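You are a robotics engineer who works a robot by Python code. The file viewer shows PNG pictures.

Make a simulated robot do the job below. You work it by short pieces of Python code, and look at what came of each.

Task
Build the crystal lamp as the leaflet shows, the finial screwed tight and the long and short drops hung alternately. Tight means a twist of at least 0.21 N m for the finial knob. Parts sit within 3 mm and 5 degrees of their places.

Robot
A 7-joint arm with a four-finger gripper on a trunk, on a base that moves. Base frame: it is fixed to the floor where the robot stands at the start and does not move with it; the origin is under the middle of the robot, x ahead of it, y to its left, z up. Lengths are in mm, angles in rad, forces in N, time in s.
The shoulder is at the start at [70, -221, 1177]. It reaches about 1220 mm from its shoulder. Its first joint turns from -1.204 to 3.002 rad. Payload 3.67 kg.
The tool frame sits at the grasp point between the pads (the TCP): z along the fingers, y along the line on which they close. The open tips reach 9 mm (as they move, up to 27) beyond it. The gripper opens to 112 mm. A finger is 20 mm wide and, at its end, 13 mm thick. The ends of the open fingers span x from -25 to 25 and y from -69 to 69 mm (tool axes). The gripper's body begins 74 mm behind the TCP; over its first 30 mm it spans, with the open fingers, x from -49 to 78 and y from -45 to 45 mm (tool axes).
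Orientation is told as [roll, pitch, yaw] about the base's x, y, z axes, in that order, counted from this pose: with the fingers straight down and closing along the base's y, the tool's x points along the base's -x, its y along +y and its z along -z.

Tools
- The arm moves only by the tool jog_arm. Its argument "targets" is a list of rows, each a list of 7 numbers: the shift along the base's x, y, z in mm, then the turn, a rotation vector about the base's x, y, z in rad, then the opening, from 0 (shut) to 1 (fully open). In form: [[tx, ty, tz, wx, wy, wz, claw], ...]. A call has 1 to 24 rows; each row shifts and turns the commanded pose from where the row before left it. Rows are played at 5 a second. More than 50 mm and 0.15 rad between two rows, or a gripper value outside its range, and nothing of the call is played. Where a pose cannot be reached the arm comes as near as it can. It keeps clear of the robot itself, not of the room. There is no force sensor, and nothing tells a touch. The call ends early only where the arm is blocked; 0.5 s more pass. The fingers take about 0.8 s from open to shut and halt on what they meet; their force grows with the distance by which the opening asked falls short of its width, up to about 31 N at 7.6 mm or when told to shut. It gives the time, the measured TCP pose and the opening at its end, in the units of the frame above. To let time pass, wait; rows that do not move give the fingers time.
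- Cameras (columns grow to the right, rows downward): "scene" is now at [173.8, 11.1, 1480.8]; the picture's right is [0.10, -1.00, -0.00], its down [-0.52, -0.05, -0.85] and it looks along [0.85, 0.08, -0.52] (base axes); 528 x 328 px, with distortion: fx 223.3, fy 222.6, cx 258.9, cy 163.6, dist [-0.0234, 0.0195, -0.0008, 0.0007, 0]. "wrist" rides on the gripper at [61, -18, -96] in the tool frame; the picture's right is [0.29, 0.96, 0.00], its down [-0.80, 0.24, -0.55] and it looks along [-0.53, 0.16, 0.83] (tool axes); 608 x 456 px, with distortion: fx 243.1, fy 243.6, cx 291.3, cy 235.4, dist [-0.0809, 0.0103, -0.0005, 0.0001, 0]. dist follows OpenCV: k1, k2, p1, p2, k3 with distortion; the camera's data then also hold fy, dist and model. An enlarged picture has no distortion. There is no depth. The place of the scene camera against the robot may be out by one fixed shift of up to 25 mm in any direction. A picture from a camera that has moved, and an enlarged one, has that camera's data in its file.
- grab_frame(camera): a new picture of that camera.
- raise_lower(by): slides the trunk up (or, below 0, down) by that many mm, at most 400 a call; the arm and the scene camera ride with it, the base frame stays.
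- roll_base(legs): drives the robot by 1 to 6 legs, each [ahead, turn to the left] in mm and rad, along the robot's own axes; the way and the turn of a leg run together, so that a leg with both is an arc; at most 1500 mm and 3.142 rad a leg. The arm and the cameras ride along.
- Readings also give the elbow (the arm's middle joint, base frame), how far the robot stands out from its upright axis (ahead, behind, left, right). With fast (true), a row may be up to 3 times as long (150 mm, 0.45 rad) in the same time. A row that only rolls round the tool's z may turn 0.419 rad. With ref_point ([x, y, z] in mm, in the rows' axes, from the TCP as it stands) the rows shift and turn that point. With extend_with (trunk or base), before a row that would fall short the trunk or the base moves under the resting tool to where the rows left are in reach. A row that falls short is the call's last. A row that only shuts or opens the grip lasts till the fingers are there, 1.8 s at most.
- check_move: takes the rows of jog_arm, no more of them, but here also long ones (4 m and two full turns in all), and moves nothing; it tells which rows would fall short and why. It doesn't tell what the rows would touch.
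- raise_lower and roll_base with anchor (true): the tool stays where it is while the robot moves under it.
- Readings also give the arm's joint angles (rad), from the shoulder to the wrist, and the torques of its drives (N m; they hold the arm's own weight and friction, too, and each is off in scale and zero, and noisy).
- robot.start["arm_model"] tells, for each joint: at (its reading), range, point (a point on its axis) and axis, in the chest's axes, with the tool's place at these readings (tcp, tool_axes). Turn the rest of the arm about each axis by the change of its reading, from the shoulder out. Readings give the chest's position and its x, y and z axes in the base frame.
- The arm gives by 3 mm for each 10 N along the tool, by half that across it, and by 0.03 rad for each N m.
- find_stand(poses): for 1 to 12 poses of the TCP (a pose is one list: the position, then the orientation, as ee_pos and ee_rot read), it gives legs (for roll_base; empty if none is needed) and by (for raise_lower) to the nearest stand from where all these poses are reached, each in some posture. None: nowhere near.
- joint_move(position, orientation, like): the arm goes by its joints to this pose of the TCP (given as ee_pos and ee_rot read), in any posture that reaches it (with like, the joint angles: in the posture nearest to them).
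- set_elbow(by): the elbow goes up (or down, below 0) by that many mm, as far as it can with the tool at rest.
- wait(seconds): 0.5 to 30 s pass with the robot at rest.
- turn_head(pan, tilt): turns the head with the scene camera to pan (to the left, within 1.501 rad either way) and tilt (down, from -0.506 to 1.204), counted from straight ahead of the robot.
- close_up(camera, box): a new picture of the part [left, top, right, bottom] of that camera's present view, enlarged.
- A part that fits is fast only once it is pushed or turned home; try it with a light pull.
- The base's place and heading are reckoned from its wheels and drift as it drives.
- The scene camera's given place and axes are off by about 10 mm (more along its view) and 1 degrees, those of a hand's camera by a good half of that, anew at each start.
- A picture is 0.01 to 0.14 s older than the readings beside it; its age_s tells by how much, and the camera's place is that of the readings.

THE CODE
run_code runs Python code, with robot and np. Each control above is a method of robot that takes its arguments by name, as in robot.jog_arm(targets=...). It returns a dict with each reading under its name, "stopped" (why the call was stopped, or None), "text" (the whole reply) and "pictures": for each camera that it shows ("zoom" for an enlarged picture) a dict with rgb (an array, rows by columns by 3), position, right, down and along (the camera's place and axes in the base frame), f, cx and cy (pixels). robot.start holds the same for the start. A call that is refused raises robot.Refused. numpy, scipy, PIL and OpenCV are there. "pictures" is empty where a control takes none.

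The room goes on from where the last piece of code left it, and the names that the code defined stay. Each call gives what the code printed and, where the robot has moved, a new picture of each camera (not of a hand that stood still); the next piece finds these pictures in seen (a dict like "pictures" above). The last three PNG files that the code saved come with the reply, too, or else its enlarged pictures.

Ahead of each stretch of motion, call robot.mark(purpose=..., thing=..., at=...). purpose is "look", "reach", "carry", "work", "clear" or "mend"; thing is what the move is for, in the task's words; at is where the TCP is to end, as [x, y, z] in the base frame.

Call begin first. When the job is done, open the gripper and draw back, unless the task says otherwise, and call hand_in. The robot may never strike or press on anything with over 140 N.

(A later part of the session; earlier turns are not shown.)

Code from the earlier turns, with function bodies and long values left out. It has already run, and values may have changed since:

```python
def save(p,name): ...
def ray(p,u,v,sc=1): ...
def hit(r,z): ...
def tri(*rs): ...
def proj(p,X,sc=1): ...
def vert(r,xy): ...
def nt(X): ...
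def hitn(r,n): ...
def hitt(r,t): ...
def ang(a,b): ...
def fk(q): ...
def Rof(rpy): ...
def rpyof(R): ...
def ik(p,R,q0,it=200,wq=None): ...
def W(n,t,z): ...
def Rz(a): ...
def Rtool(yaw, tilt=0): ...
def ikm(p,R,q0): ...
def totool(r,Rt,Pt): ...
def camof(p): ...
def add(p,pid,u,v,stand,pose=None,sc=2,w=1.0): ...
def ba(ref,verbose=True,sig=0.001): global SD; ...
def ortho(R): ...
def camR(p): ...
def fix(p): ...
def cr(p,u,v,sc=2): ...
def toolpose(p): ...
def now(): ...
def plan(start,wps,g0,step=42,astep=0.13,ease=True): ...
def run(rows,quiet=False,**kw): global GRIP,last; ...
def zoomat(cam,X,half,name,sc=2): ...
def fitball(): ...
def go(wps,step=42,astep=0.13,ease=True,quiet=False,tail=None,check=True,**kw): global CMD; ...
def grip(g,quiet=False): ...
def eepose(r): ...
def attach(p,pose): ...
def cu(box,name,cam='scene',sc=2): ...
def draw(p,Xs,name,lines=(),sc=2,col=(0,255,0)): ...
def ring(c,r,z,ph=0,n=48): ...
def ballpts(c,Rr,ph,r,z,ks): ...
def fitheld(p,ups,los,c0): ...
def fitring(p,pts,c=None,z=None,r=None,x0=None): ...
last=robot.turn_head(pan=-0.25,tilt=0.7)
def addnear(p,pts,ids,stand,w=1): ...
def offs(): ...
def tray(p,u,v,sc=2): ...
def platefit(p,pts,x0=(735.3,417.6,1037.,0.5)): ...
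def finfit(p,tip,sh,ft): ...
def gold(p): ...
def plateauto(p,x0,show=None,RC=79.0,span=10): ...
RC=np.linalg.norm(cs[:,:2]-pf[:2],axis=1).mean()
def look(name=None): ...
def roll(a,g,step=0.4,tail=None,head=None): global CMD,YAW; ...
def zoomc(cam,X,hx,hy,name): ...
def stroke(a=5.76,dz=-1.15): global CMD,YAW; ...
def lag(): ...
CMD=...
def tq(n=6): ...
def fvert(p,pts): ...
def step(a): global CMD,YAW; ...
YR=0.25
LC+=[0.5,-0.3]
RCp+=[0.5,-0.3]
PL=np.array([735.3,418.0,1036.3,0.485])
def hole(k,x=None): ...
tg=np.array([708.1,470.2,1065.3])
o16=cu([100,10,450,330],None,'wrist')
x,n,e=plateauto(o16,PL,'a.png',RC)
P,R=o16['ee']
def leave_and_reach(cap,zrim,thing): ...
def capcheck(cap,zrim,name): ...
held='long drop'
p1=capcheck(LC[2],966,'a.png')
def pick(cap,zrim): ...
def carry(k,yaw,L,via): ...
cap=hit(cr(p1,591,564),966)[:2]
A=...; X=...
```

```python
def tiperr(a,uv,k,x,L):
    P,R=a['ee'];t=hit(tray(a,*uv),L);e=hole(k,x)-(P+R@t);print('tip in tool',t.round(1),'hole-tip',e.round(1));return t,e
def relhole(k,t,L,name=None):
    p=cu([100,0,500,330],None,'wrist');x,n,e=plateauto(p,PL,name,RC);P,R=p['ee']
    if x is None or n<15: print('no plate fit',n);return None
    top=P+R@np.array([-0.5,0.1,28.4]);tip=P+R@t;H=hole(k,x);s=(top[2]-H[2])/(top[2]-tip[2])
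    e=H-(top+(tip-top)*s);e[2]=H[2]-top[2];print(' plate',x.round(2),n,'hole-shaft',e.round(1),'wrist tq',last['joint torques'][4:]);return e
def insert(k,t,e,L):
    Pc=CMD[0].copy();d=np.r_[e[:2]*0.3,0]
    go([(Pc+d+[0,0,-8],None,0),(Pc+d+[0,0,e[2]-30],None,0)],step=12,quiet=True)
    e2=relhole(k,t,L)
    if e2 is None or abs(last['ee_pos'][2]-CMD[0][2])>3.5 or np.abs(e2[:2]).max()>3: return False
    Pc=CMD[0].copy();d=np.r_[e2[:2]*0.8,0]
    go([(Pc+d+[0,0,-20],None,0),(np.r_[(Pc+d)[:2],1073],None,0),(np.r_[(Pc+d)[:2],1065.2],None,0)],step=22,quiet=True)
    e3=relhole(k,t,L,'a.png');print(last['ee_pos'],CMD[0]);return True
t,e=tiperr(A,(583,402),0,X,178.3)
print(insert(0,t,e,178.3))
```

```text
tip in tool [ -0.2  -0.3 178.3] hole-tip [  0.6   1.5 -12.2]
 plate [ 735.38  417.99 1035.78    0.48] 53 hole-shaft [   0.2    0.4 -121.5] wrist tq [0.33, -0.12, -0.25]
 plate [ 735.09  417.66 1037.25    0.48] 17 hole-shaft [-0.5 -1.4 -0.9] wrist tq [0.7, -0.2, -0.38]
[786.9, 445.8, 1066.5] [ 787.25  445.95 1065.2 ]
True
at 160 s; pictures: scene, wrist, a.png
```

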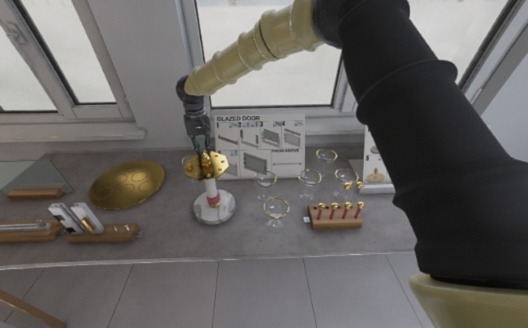

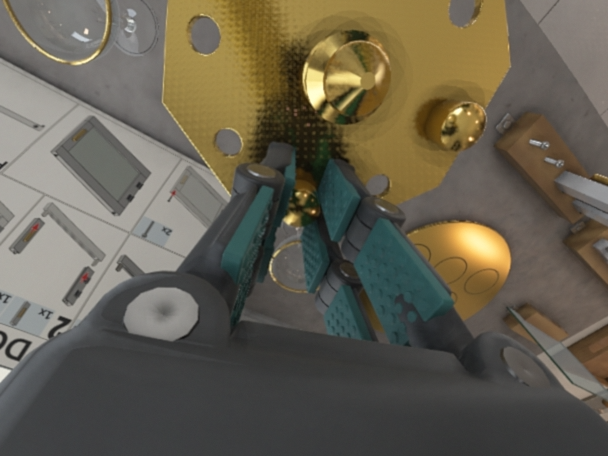

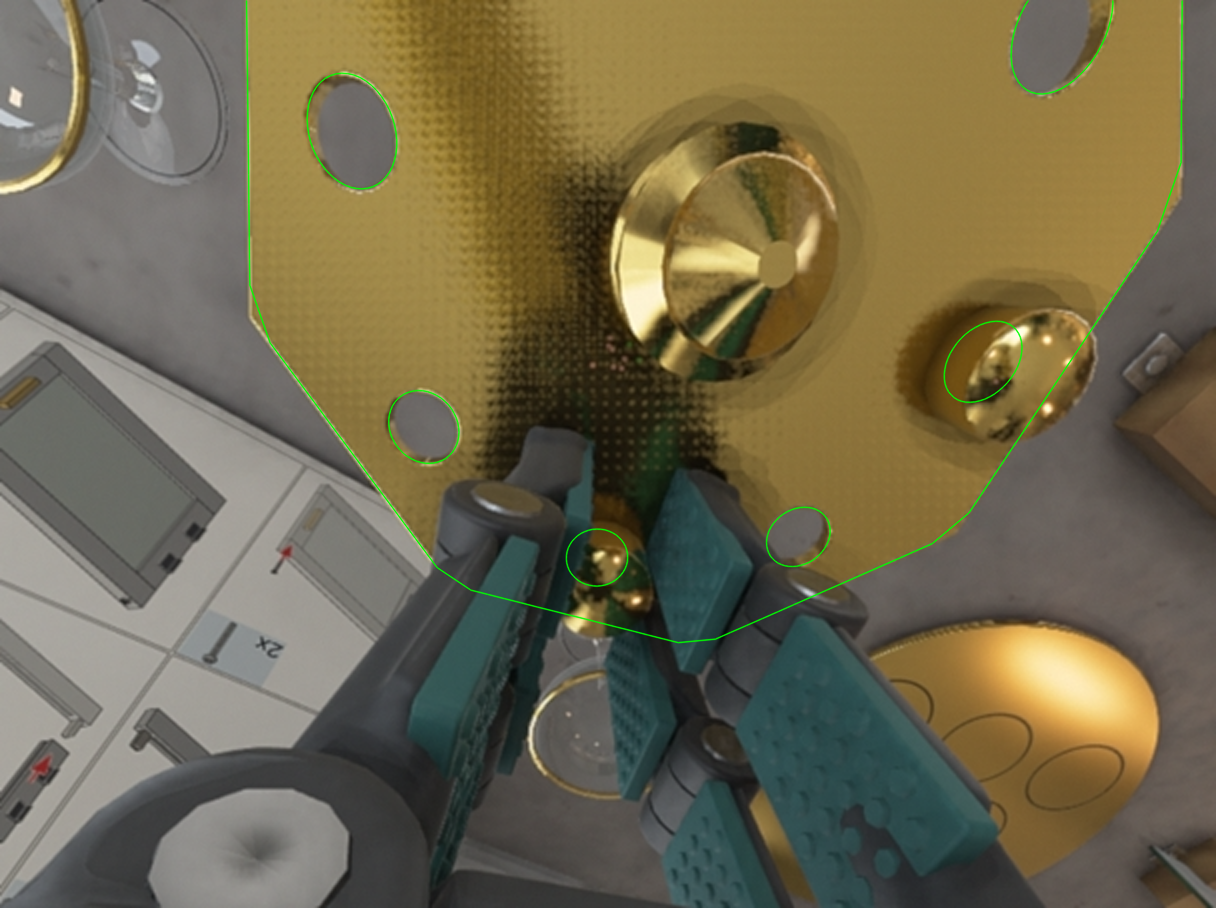

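```python
leave_and_reach(LC[1],966,'long drop')
p1=capcheck(LC[1],966,'a.png')
```

```text
t 164.6 cam-tcp [ 792.4   -89.63 1015.32] rpy [-0.004, 0.0, 0.24] ee [791.6, -88.2, 1013.8] [0.0, 0.0, 0.242] w 33.3 
 q [2.552, 0.906, 0.129, 1.941, -1.169, -0.902, 0.672] tq [27.87, -28.18, 15.29, -3.58, 0.39, -0.11, -0.35] elbow [529.5, -370.2, 1522.5]
 off cam [-0.2 -1.3 -0.7] ee [-1.   0.1 -2.2] rot mrad [ -3.8  -0.8 -10.3] rows 16
at 165 s; pictures: scene, wrist, a.png
```

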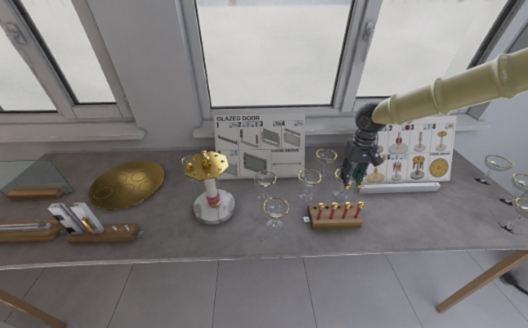

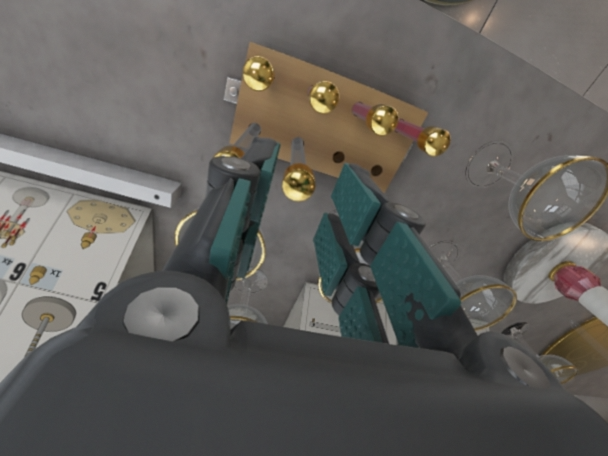

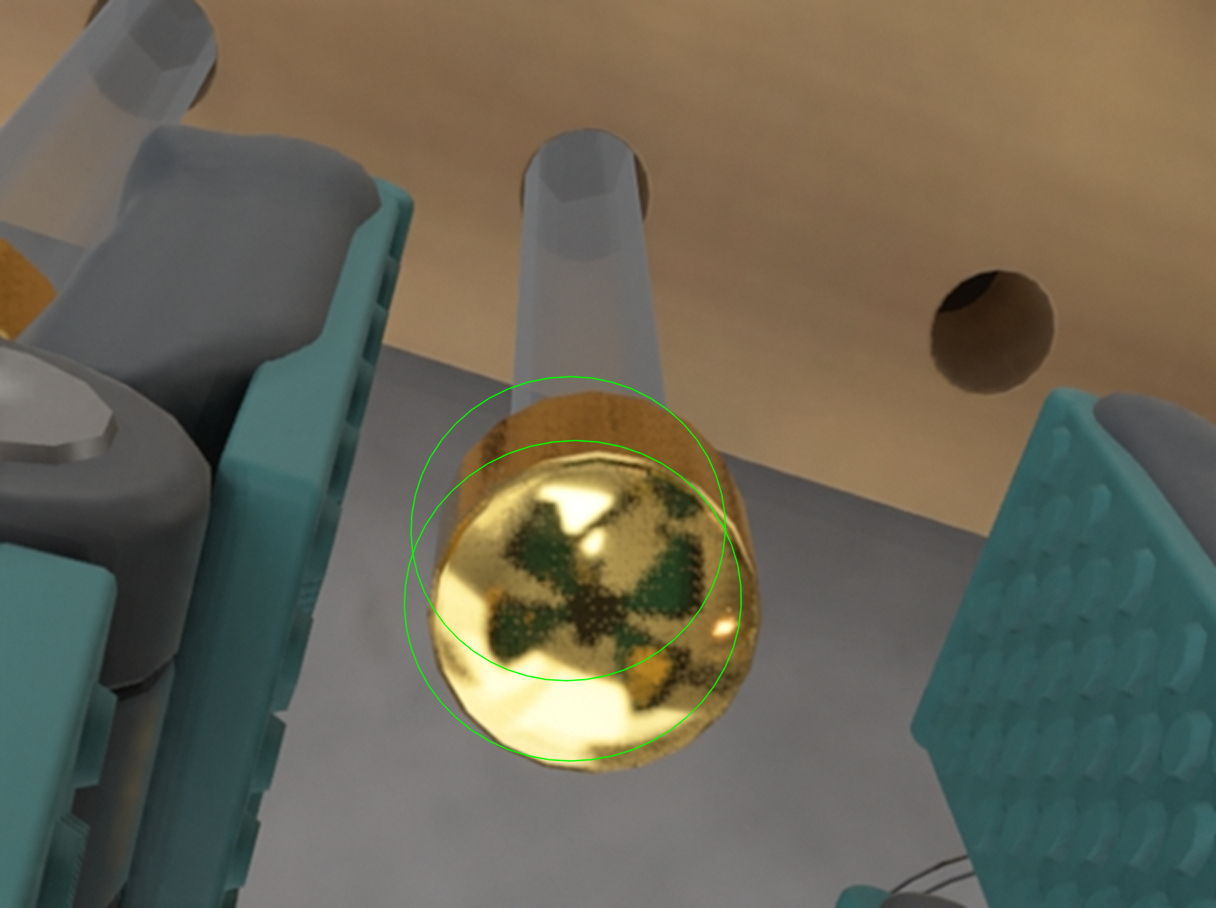

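```python
def pick(cap,zrim,hl=None):
    tgt=np.r_[cap,zrim+16.]
    go([(tgt+[0.6,0,0],None,0.27)],step=16,quiet=True)
    e=tgt-np.array(last['ee_pos']);print('grip err',e.round(1))
    if np.abs(e).max()>3: return False
    if hl is None: grip(0.0,quiet=True)
    else: go([(CMD[0]+np.r_[hl-cap,0],None,0.22)],tail=[[0,0,0,0,0,0,0.0]],quiet=True)
    print('width',last['width']);return 16<last['width']<21
cap=hit(cr(p1,596,612),966)[:2];hl=hit(cr(p1,585,194),837.6)[:2];print(cap,hl)
if pick(cap*0.8+hl*0.2,966,hl): A,B,X=carry(4,0.485,178.3,[692,300])
```

```text
[792.18 -86.81] [793.7  -82.38]
grip err [-1.9 -0.3 -0.6]
width 18.0
t 171.3 cam-tcp [ 681.93  387.83 1231.07] rpy [-0.003, -0.002, 0.473] ee [682.6, 389.6, 1228.8] [-0.001, -0.002, 0.475] w 18.0 
 q [2.428, 0.223, 0.714, 1.67, -0.675, -1.098, 0.794] tq [39.17, 1.47, 13.04, -11.06, 0.4, -0.1, -0.31] elbow [529.7, -27.4, 1646.8]
 off cam [-1.8 -3.   2.5] ee [-1.1 -1.2  0.2] rot mrad [ -1.5  -2.9 -11.9] rows 17
plate [ 735.66  419.17 1035.76    0.47] 47 0.31117948963922243 hole-tip(nominal) [  0.5   2.9 -14.7]
at 171 s; pictures: scene, wrist, a.png, b.png
```

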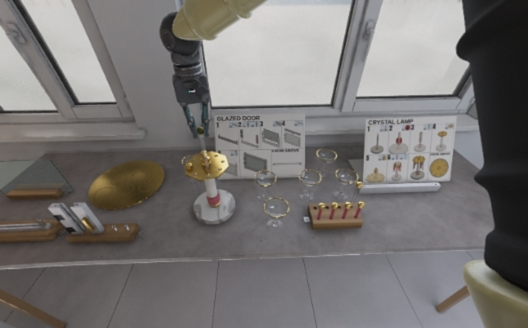

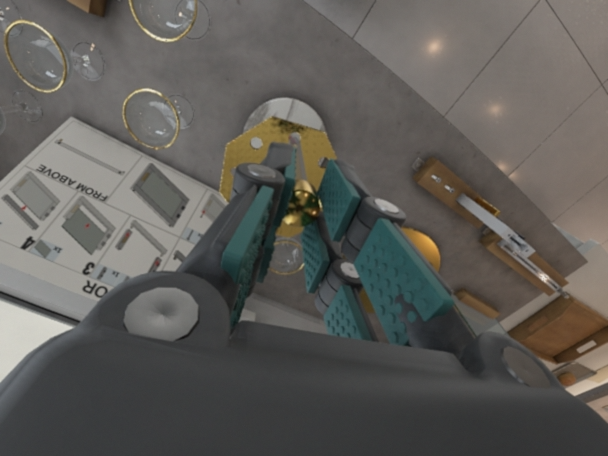

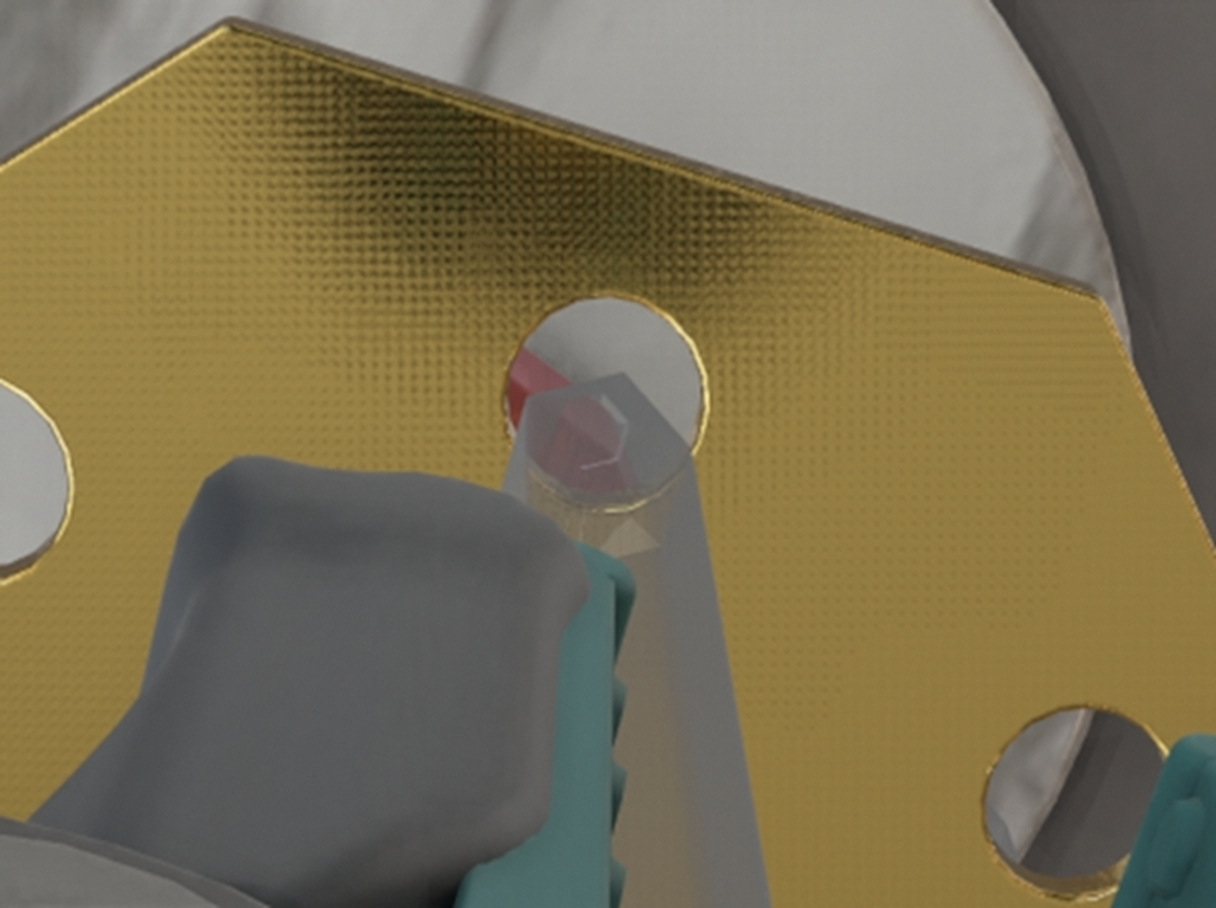

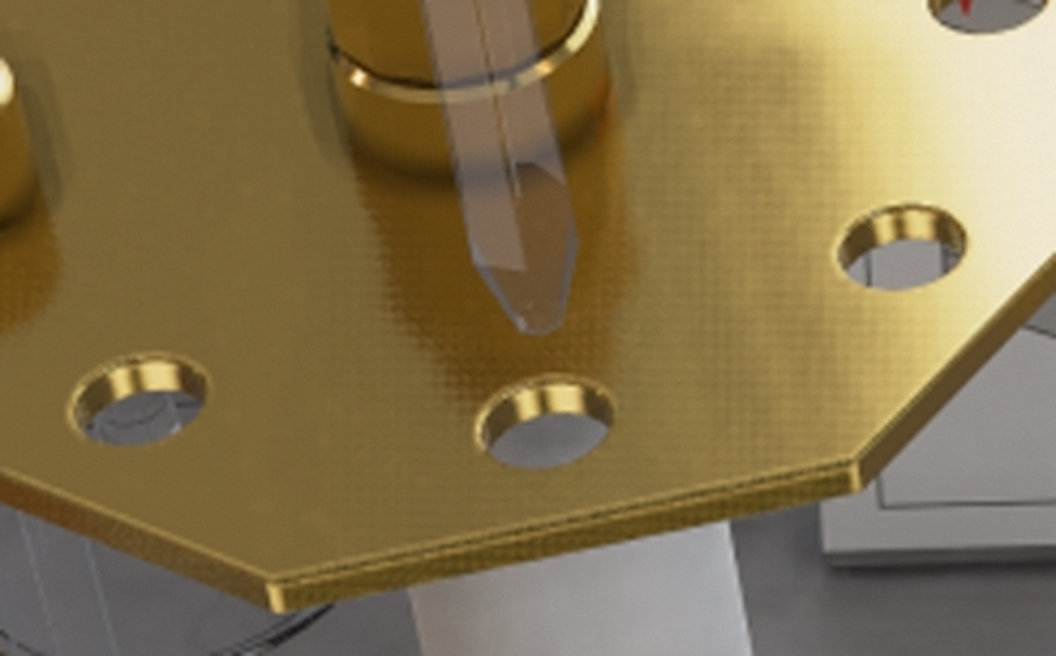

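```python
def insert(k,t,e,L):
    Pc=CMD[0].copy();d=np.r_[e[:2]*0.45,0]
    go([(Pc+d+[0,0,-8],None,0),(Pc+d+[0,0,e[2]-30],None,0)],step=12,quiet=True)
    e2=relhole(k,t,L)
    if e2 is None or abs(last['ee_pos'][2]-CMD[0][2])>3.5 or np.abs(e2[:2]).max()>3: return False
    Pc=CMD[0].copy();xy=0.5*(Pc[:2]+e2[:2]-[0.3,0.8])+0.5*(hole(k)[:2]-[0.2,0.6])
    go([(np.r_[(Pc[:2]+e2[:2]*0.5+xy)/2,Pc[2]-25],None,0),(np.r_[xy,1073],None,0),(np.r_[xy,1065.0],None,0)],step=22,quiet=True)
    e3=relhole(k,t,L,'b.png');print(last['ee_pos'],CMD[0],last['joint torques'][4:]);return abs(last['ee_pos'][2]-CMD[0][2])<3
t,e=tiperr(A,(592,432),4,X,178.3)
if insert(4,t,e,178.3):
    leave_and_reach(LC[0],966,'long drop')
    p1=capcheck(LC[0],966,'a.png');p2=zoomat('scene',[735,418,950],45,'c.png')
```

```text
tip in tool [ -1.8   0.8 178.3] hole-tip [ -0.5   1.5 -14.7]
 plate [ 734.88  417.91 1036.26    0.48] 42 hole-shaft [  -1.    -1.4 -119.2] wrist tq [0.22, 0.08, -0.27]
 plate [ 734.56  417.95 1036.29    0.48] 15 hole-shaft [-0.6  0.4 -2.2] wrist tq [0.89, -1.2, -0.42]
[682.9, 390.0, 1066.9] [ 682.84  389.78 1065.  ] [0.89, -1.2, -0.42]
t 179.5 cam-tcp [ 803.54 -134.12 1018.71] rpy [-0.007, 0.001, 0.247] ee [804.8, -132.5, 1018.0] [-0.004, 0.002, 0.245] w 32.8 
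 q [2.613, 0.895, 0.012, 1.909, -1.107, -0.869, 0.55] tq [27.36, -29.1, 14.74, -4.67, 0.44, 0.09, -0.23] elbow [511.7, -373.3, 1537.7]
 off cam [-1.  -2.8  2.7] ee [ 0.2 -1.2  2. ] rot mrad [-6.6 -0.4 -3.5] rows 16
at 180 s; pictures: scene, wrist, b.png, a.png, c.png
```

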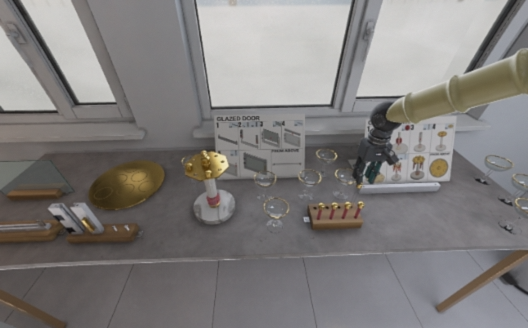

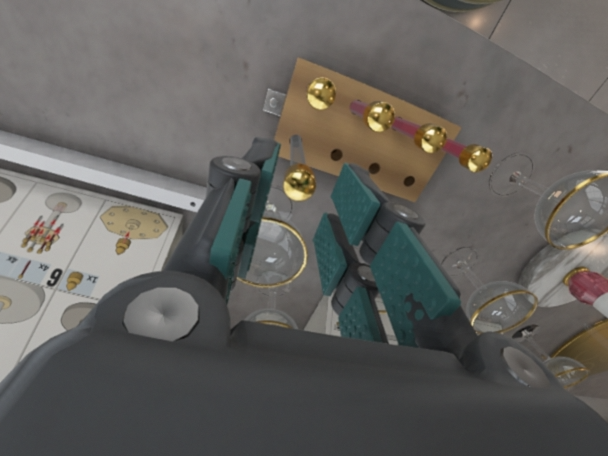

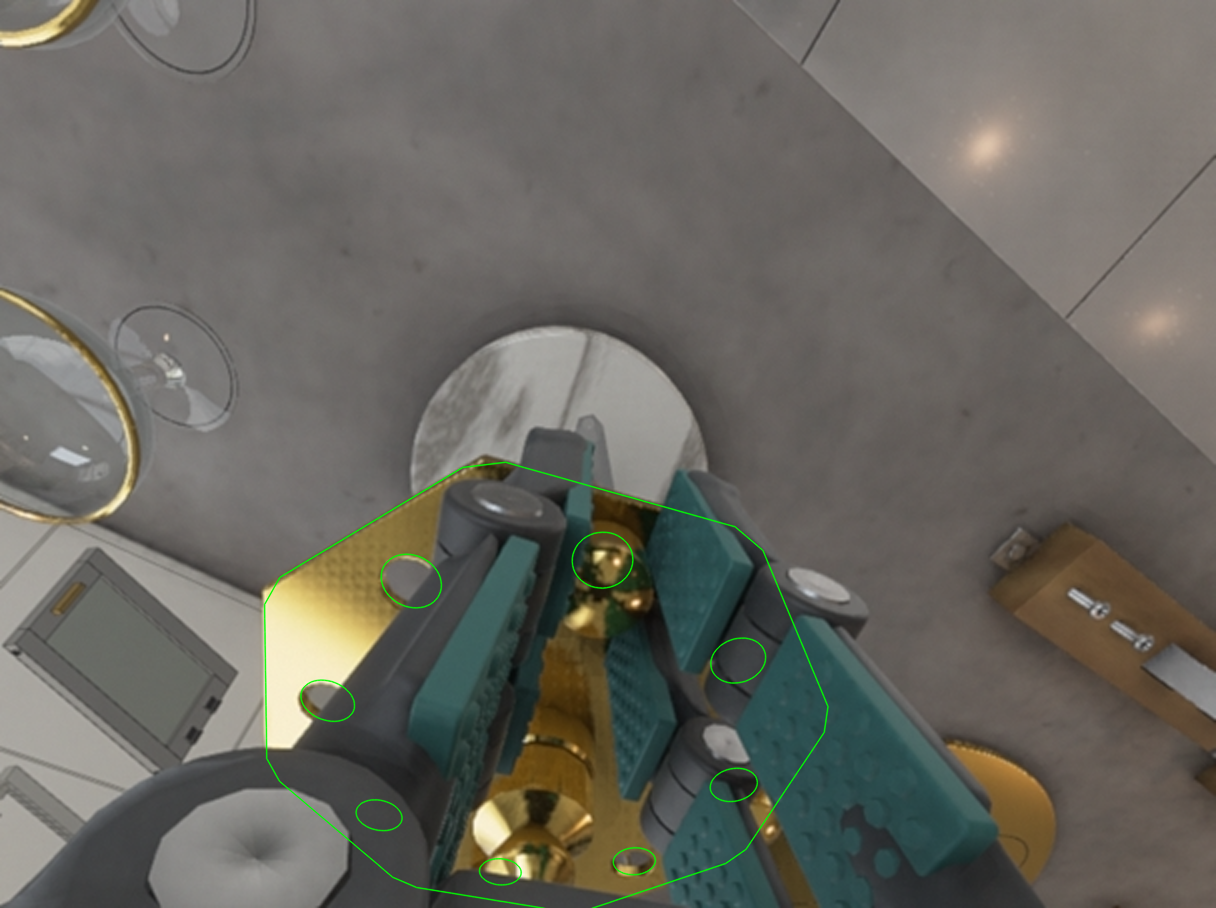

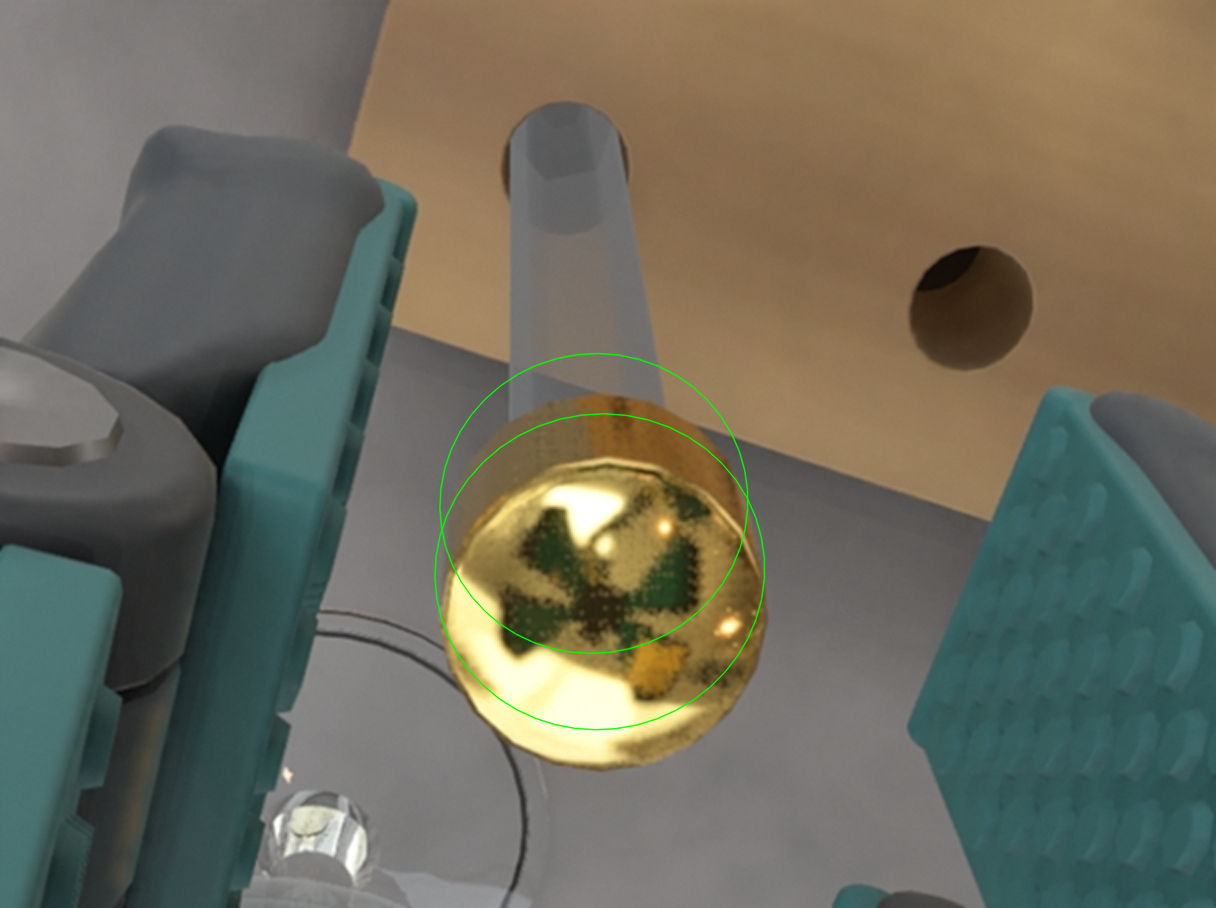

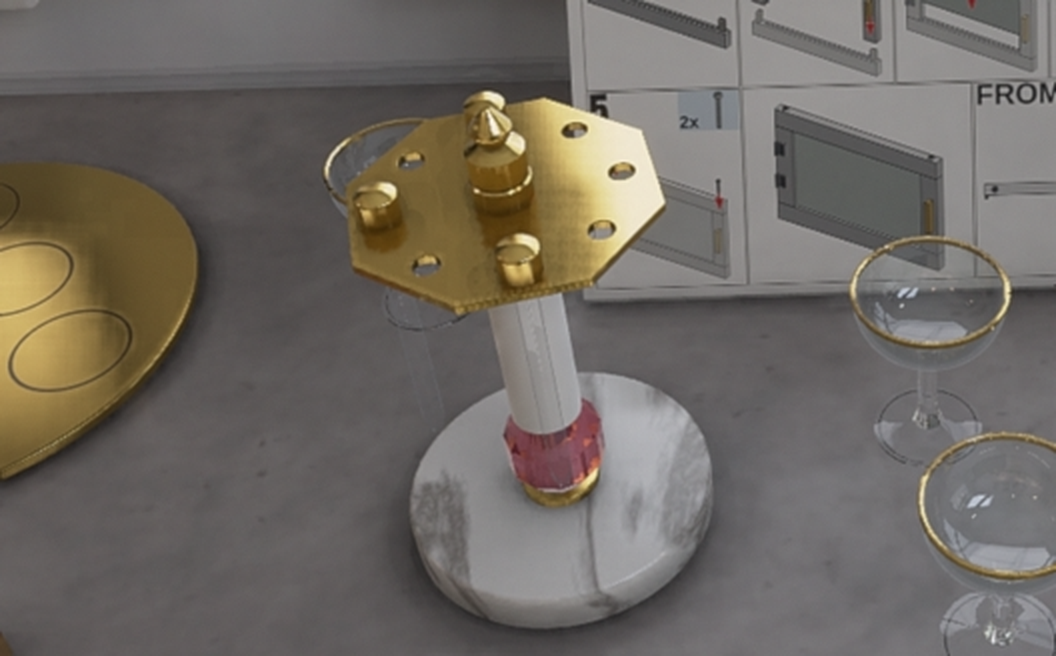

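```python
cap=hit(cr(p1,606,613),966)[:2];hl=hit(cr(p1,565,167),837.6)[:2];h1_=hit(cr(p1,971,307),837.6)[:2];print(cap,hl,h1_)
sh=0.5*((np.array([803.8,-129.7])-hl)+(np.array([793.6,-82.7])-h1_));print(sh)
cap=cap+0.6*sh;hl=hl+0.6*sh
if pick(cap*0.7+hl*0.3,966,hl): A,B,X=carry(6,0.485,178.3,[772,280])
```

```text
[ 806.43 -129.71] [ 806.18 -130.08] [795.88 -82.85]
[-2.33  0.27]
grip err [-0.7  0.7 -1.2]
width 19.6
t 185.6 cam-tcp [ 763.59  367.04 1231.1 ] rpy [0.001, 0.0, 0.471] ee [764.1, 367.1, 1229.5] [0.003, -0.004, 0.472] w 18.0 
 q [2.389, 0.229, 0.628, 1.527, -0.632, -1.129, 0.635] tq [43.14, -0.64, 12.35, -10.53, 0.51, 0.01, -0.5] elbow [548.2, -24.9, 1629.1]
 off cam [1.1 0.6 2.5] ee [1.6 0.7 0.9] rot mrad [  0.4   0.5 -13.6] rows 17
plate [ 735.36  418.49 1034.74    0.48] 55 0.23630174735459208 hole-tip(nominal) [ -2.2  -0.9 -16.5]
at 186 s; pictures: scene, wrist, a.png, b.png
```

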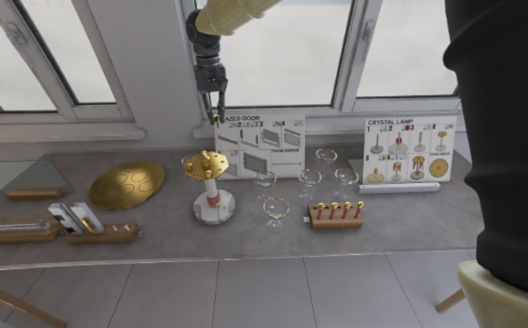

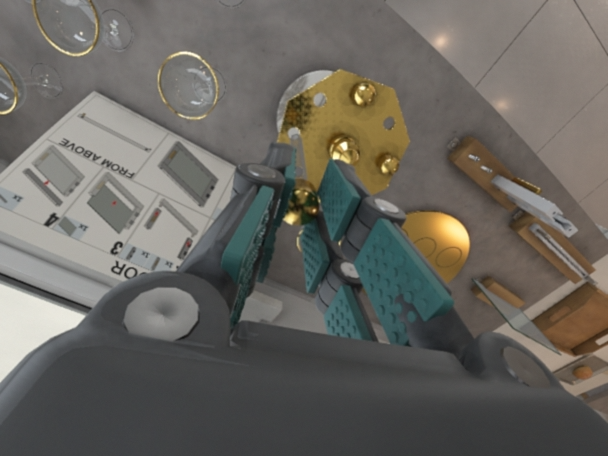

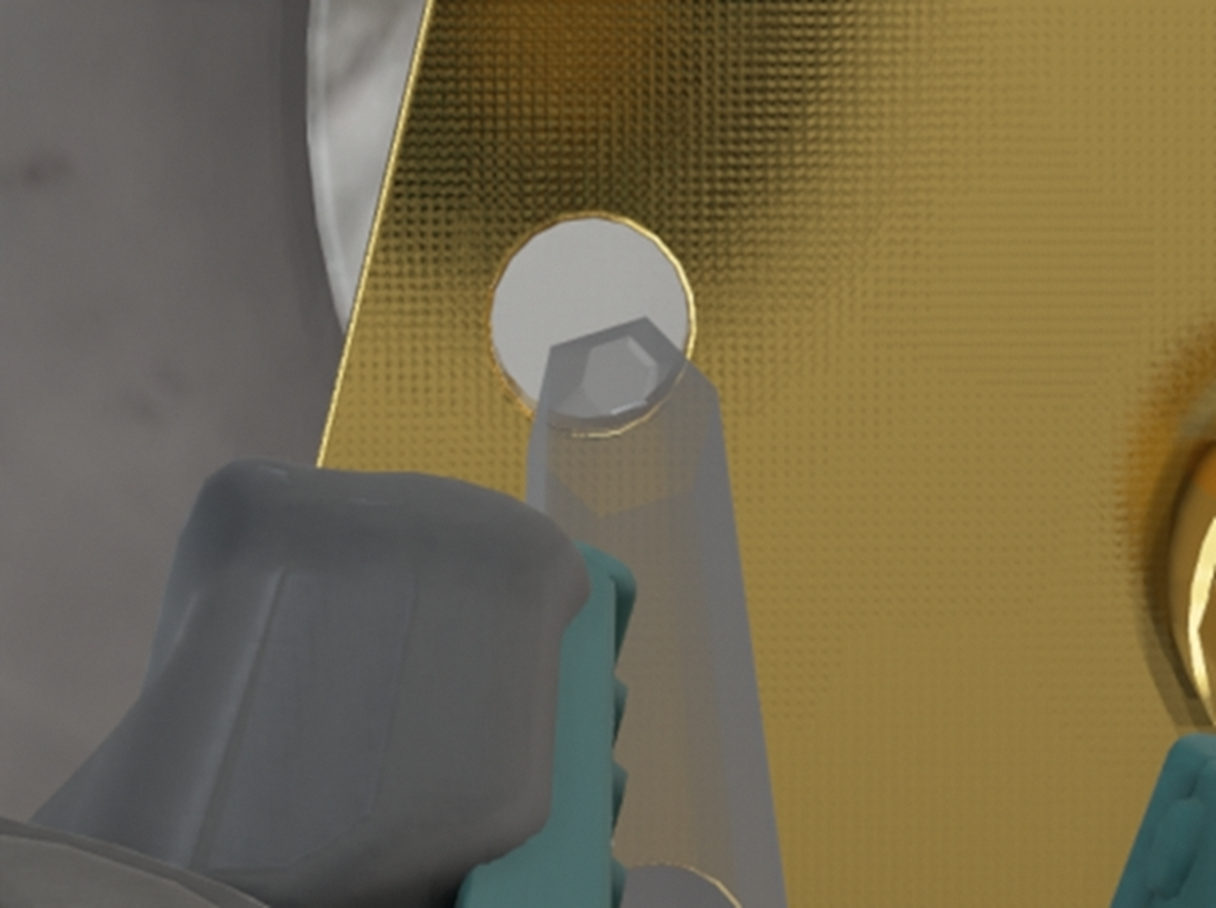

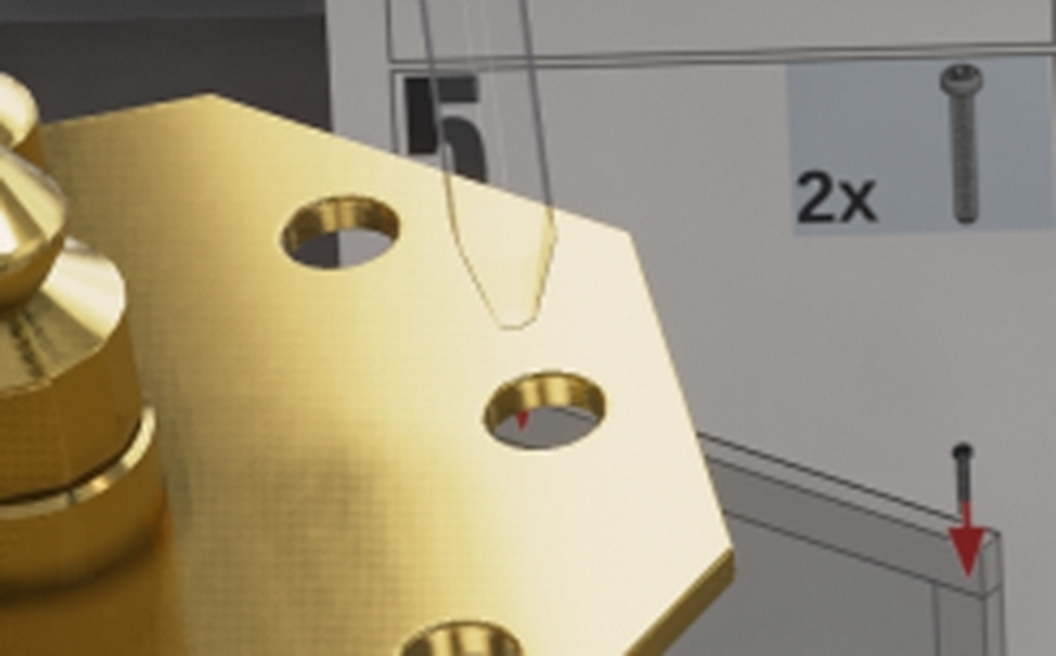

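```python
def insert(k,t,e,L):
    Pc=CMD[0].copy();ee=np.array(last['ee_pos'])
    xy=0.5*(hole(k)[:2]-(CMD[1]@np.r_[t[:2],0])[:2])+0.5*(ee[:2]+e[:2])-[0,0.3];d=np.r_[xy-Pc[:2],0];print('shift',d)
    go([(Pc+d+[0,0,-8],None,0),(Pc+d+[0,0,e[2]-30],None,0)],step=12,quiet=True)
    e2=relhole(k,t,L)
    if e2 is None or abs(last['ee_pos'][2]-CMD[0][2])>3.8 or np.abs(e2[:2]).max()>3: print(last['ee_pos'],CMD[0]);return False
    Pc=CMD[0].copy();xy=0.3*(Pc[:2]+e2[:2]-[0.3,0.8])+0.7*(hole(k)[:2]-(CMD[1]@np.array([-0.5,0.1,0]))[:2]-[0.0,0.6])
    go([(np.r_[(Pc[:2]+e2[:2]*0.5)*0.7+xy*0.3,Pc[2]-25],None,0),(np.r_[xy,1073],None,0),(np.r_[xy,1064.6],None,0)],step=22,quiet=True)
    e3=relhole(k,t,L,'b.png');print(last['ee_pos'],CMD[0],last['joint torques'][4:]);return abs(last['ee_pos'][2]-CMD[0][2])<3.5
t,e=tiperr(A,(618,376),6,X,178.3)
if insert(6,t,e,178.3):
    leave_and_reach(RCp[3],917,'short drop')
    p1=capcheck(RCp[3],917,'a.png');p2=zoomat('scene',[735,418,950],45,'c.png')
```

```text
tip in tool [  2.    1.4 178.3] hole-tip [  0.4  -1.1 -16.5]
shift [ 2.23 -0.67  0.  ]
 plate [ 734.67  418.78 1035.42    0.48] 47 hole-shaft [  -0.8    0.5 -119.7] wrist tq [0.23, -0.05, -0.25]
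 plate [ 735.49  418.88 1037.61    0.5 ] 18 hole-shaft [ 0.9  0.8 -0.7] wrist tq [0.65, -0.44, -0.23]
[762.1, 366.5, 1066.7] [ 762.55  365.48 1064.6 ] [0.65, -0.44, -0.23]
t 192.3 cam-tcp [721.14  -3.45 967.42] rpy [-0.001, 0.003, 0.244] ee [720.4, -2.0, 967.7] [0.002, 0.003, 0.243] w 32.8 
 q [2.454, 0.569, 0.042, 2.086, -1.031, -0.541, 0.803] tq [31.4, -16.8, 10.02, -3.85, 0.04, -0.01, -0.34] elbow [561.6, -214.8, 1590.0]
 off cam [-0.7 -3.1  0.4] ee [-1.4 -1.7  0.7] rot mrad [-1.3  2.6 -6. ] rows 13
at 192 s; pictures: scene, wrist, b.png, a.png, c.png
```

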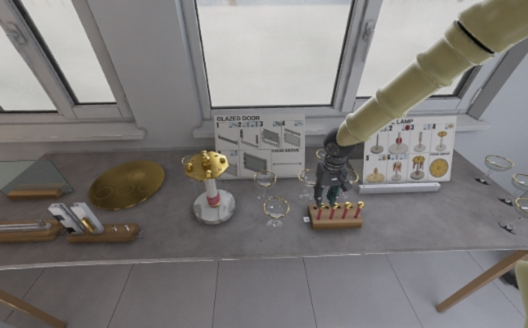

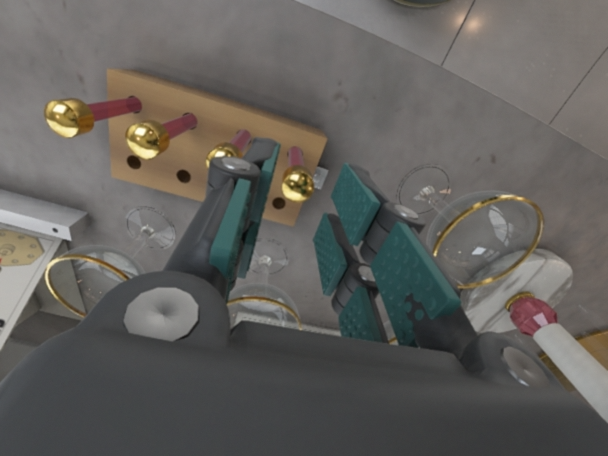

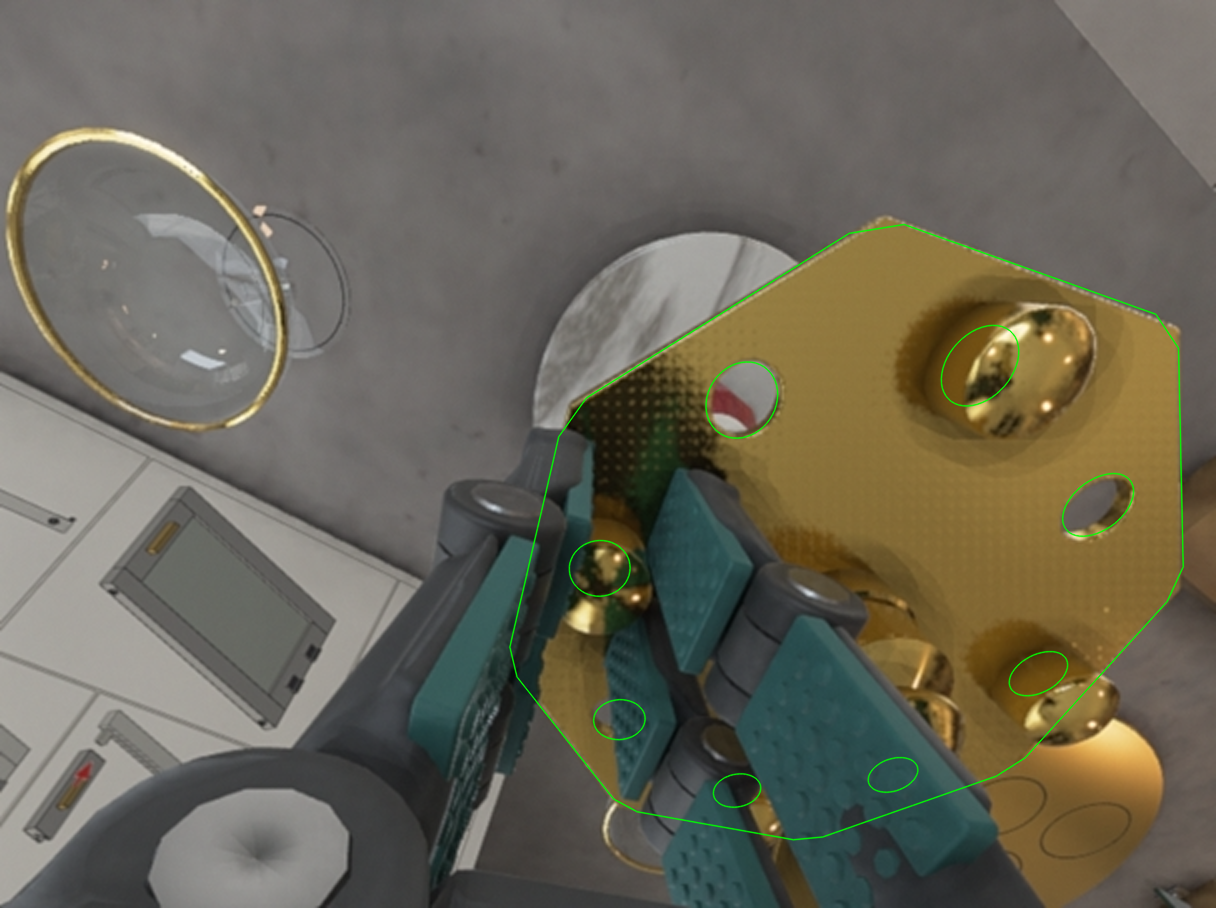

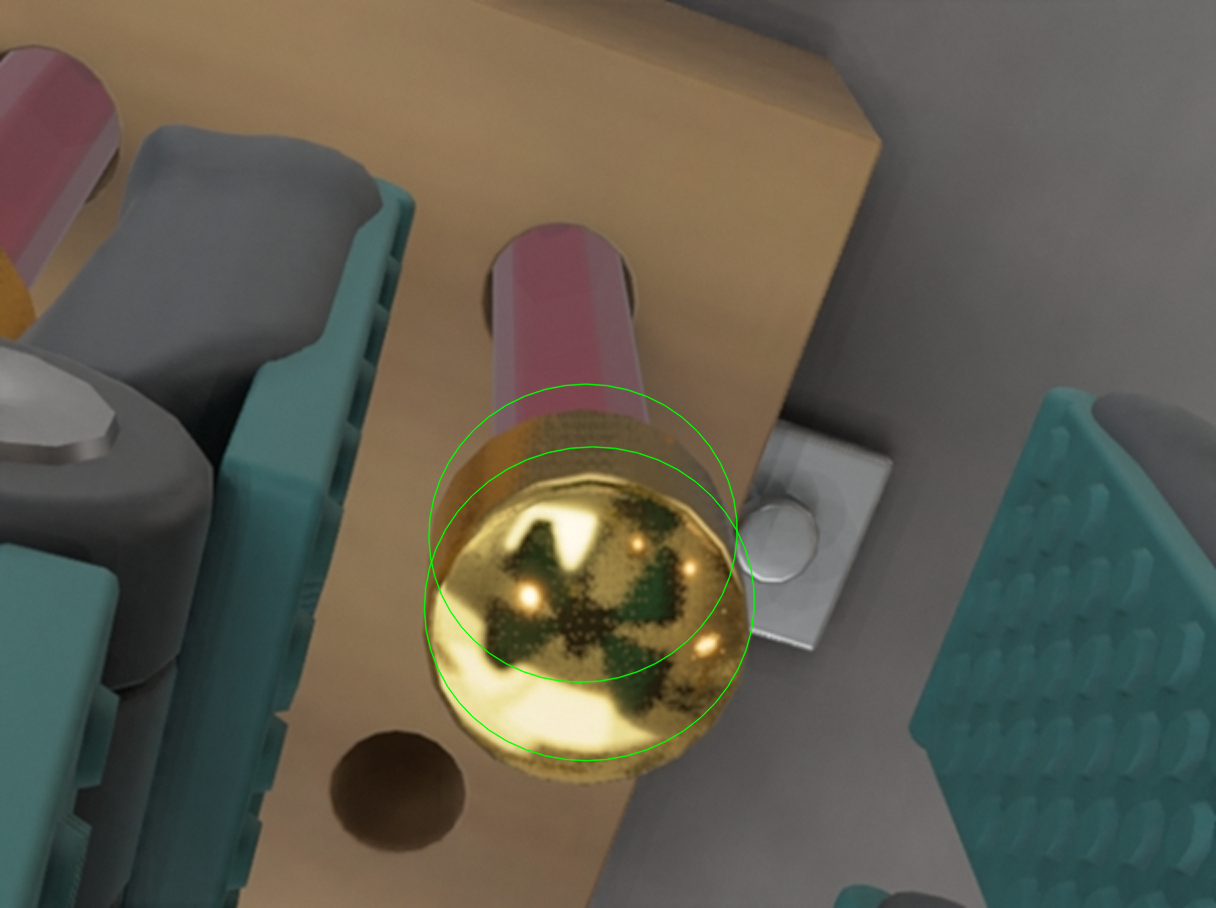

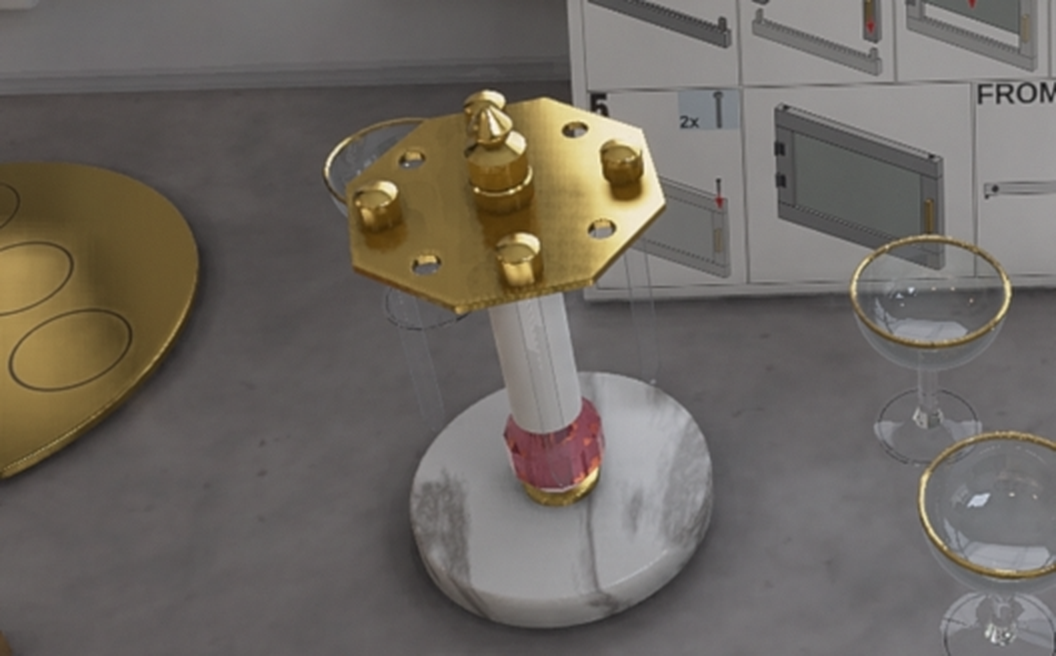

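```python
held='short drop'
cap=hit(cr(p1,588,628),917)[:2];hl=hit(cr(p1,559,300),837.6)[:2];h1_=hit(cr(p1,398,790),837.6)[:2];print(cap,hl,h1_,RCp[3])
sh=np.array([773.2,11.3])-h1_;print(sh)
cap=cap+0.6*sh;hl=hl+0.6*sh
LR=129.5
if pick(cap*0.5+hl*0.5,917): A,B,X=carry(1,0.485-np.pi/4,LR,[762,425])
```

```text
[722.93   0.29] [723.1    0.36] [774.03  11.38] [721.81  -0.32]
[-0.83 -0.08]
grip err [-0.5  0.1  0.2]
width 18.2
t 198.6 cam-tcp [ 751.2   474.13 1179.23] rpy [-0.002, 0.0, -0.31] ee [751.0, 475.1, 1177.5] [0.0, 0.0, -0.309] w 18.2 
 q [2.325, -0.04, 0.501, 1.361, -0.386, -1.052, 1.33] tq [44.36, 7.72, 8.16, -13.07, 0.48, -0.05, -0.28] elbow [513.8, 113.9, 1607.3]
 off cam [-1.3  0.4 -0.6] ee [-1.6  1.4 -2.3] rot mrad [-2.2  1.1 -9.8] rows 16
plate [ 734.3   418.62 1035.5     0.49] 73 0.36689179448440845 hole-tip(nominal) [  0.3  -0.6 -12.5]
at 199 s; pictures: scene, wrist, a.png, b.png
```

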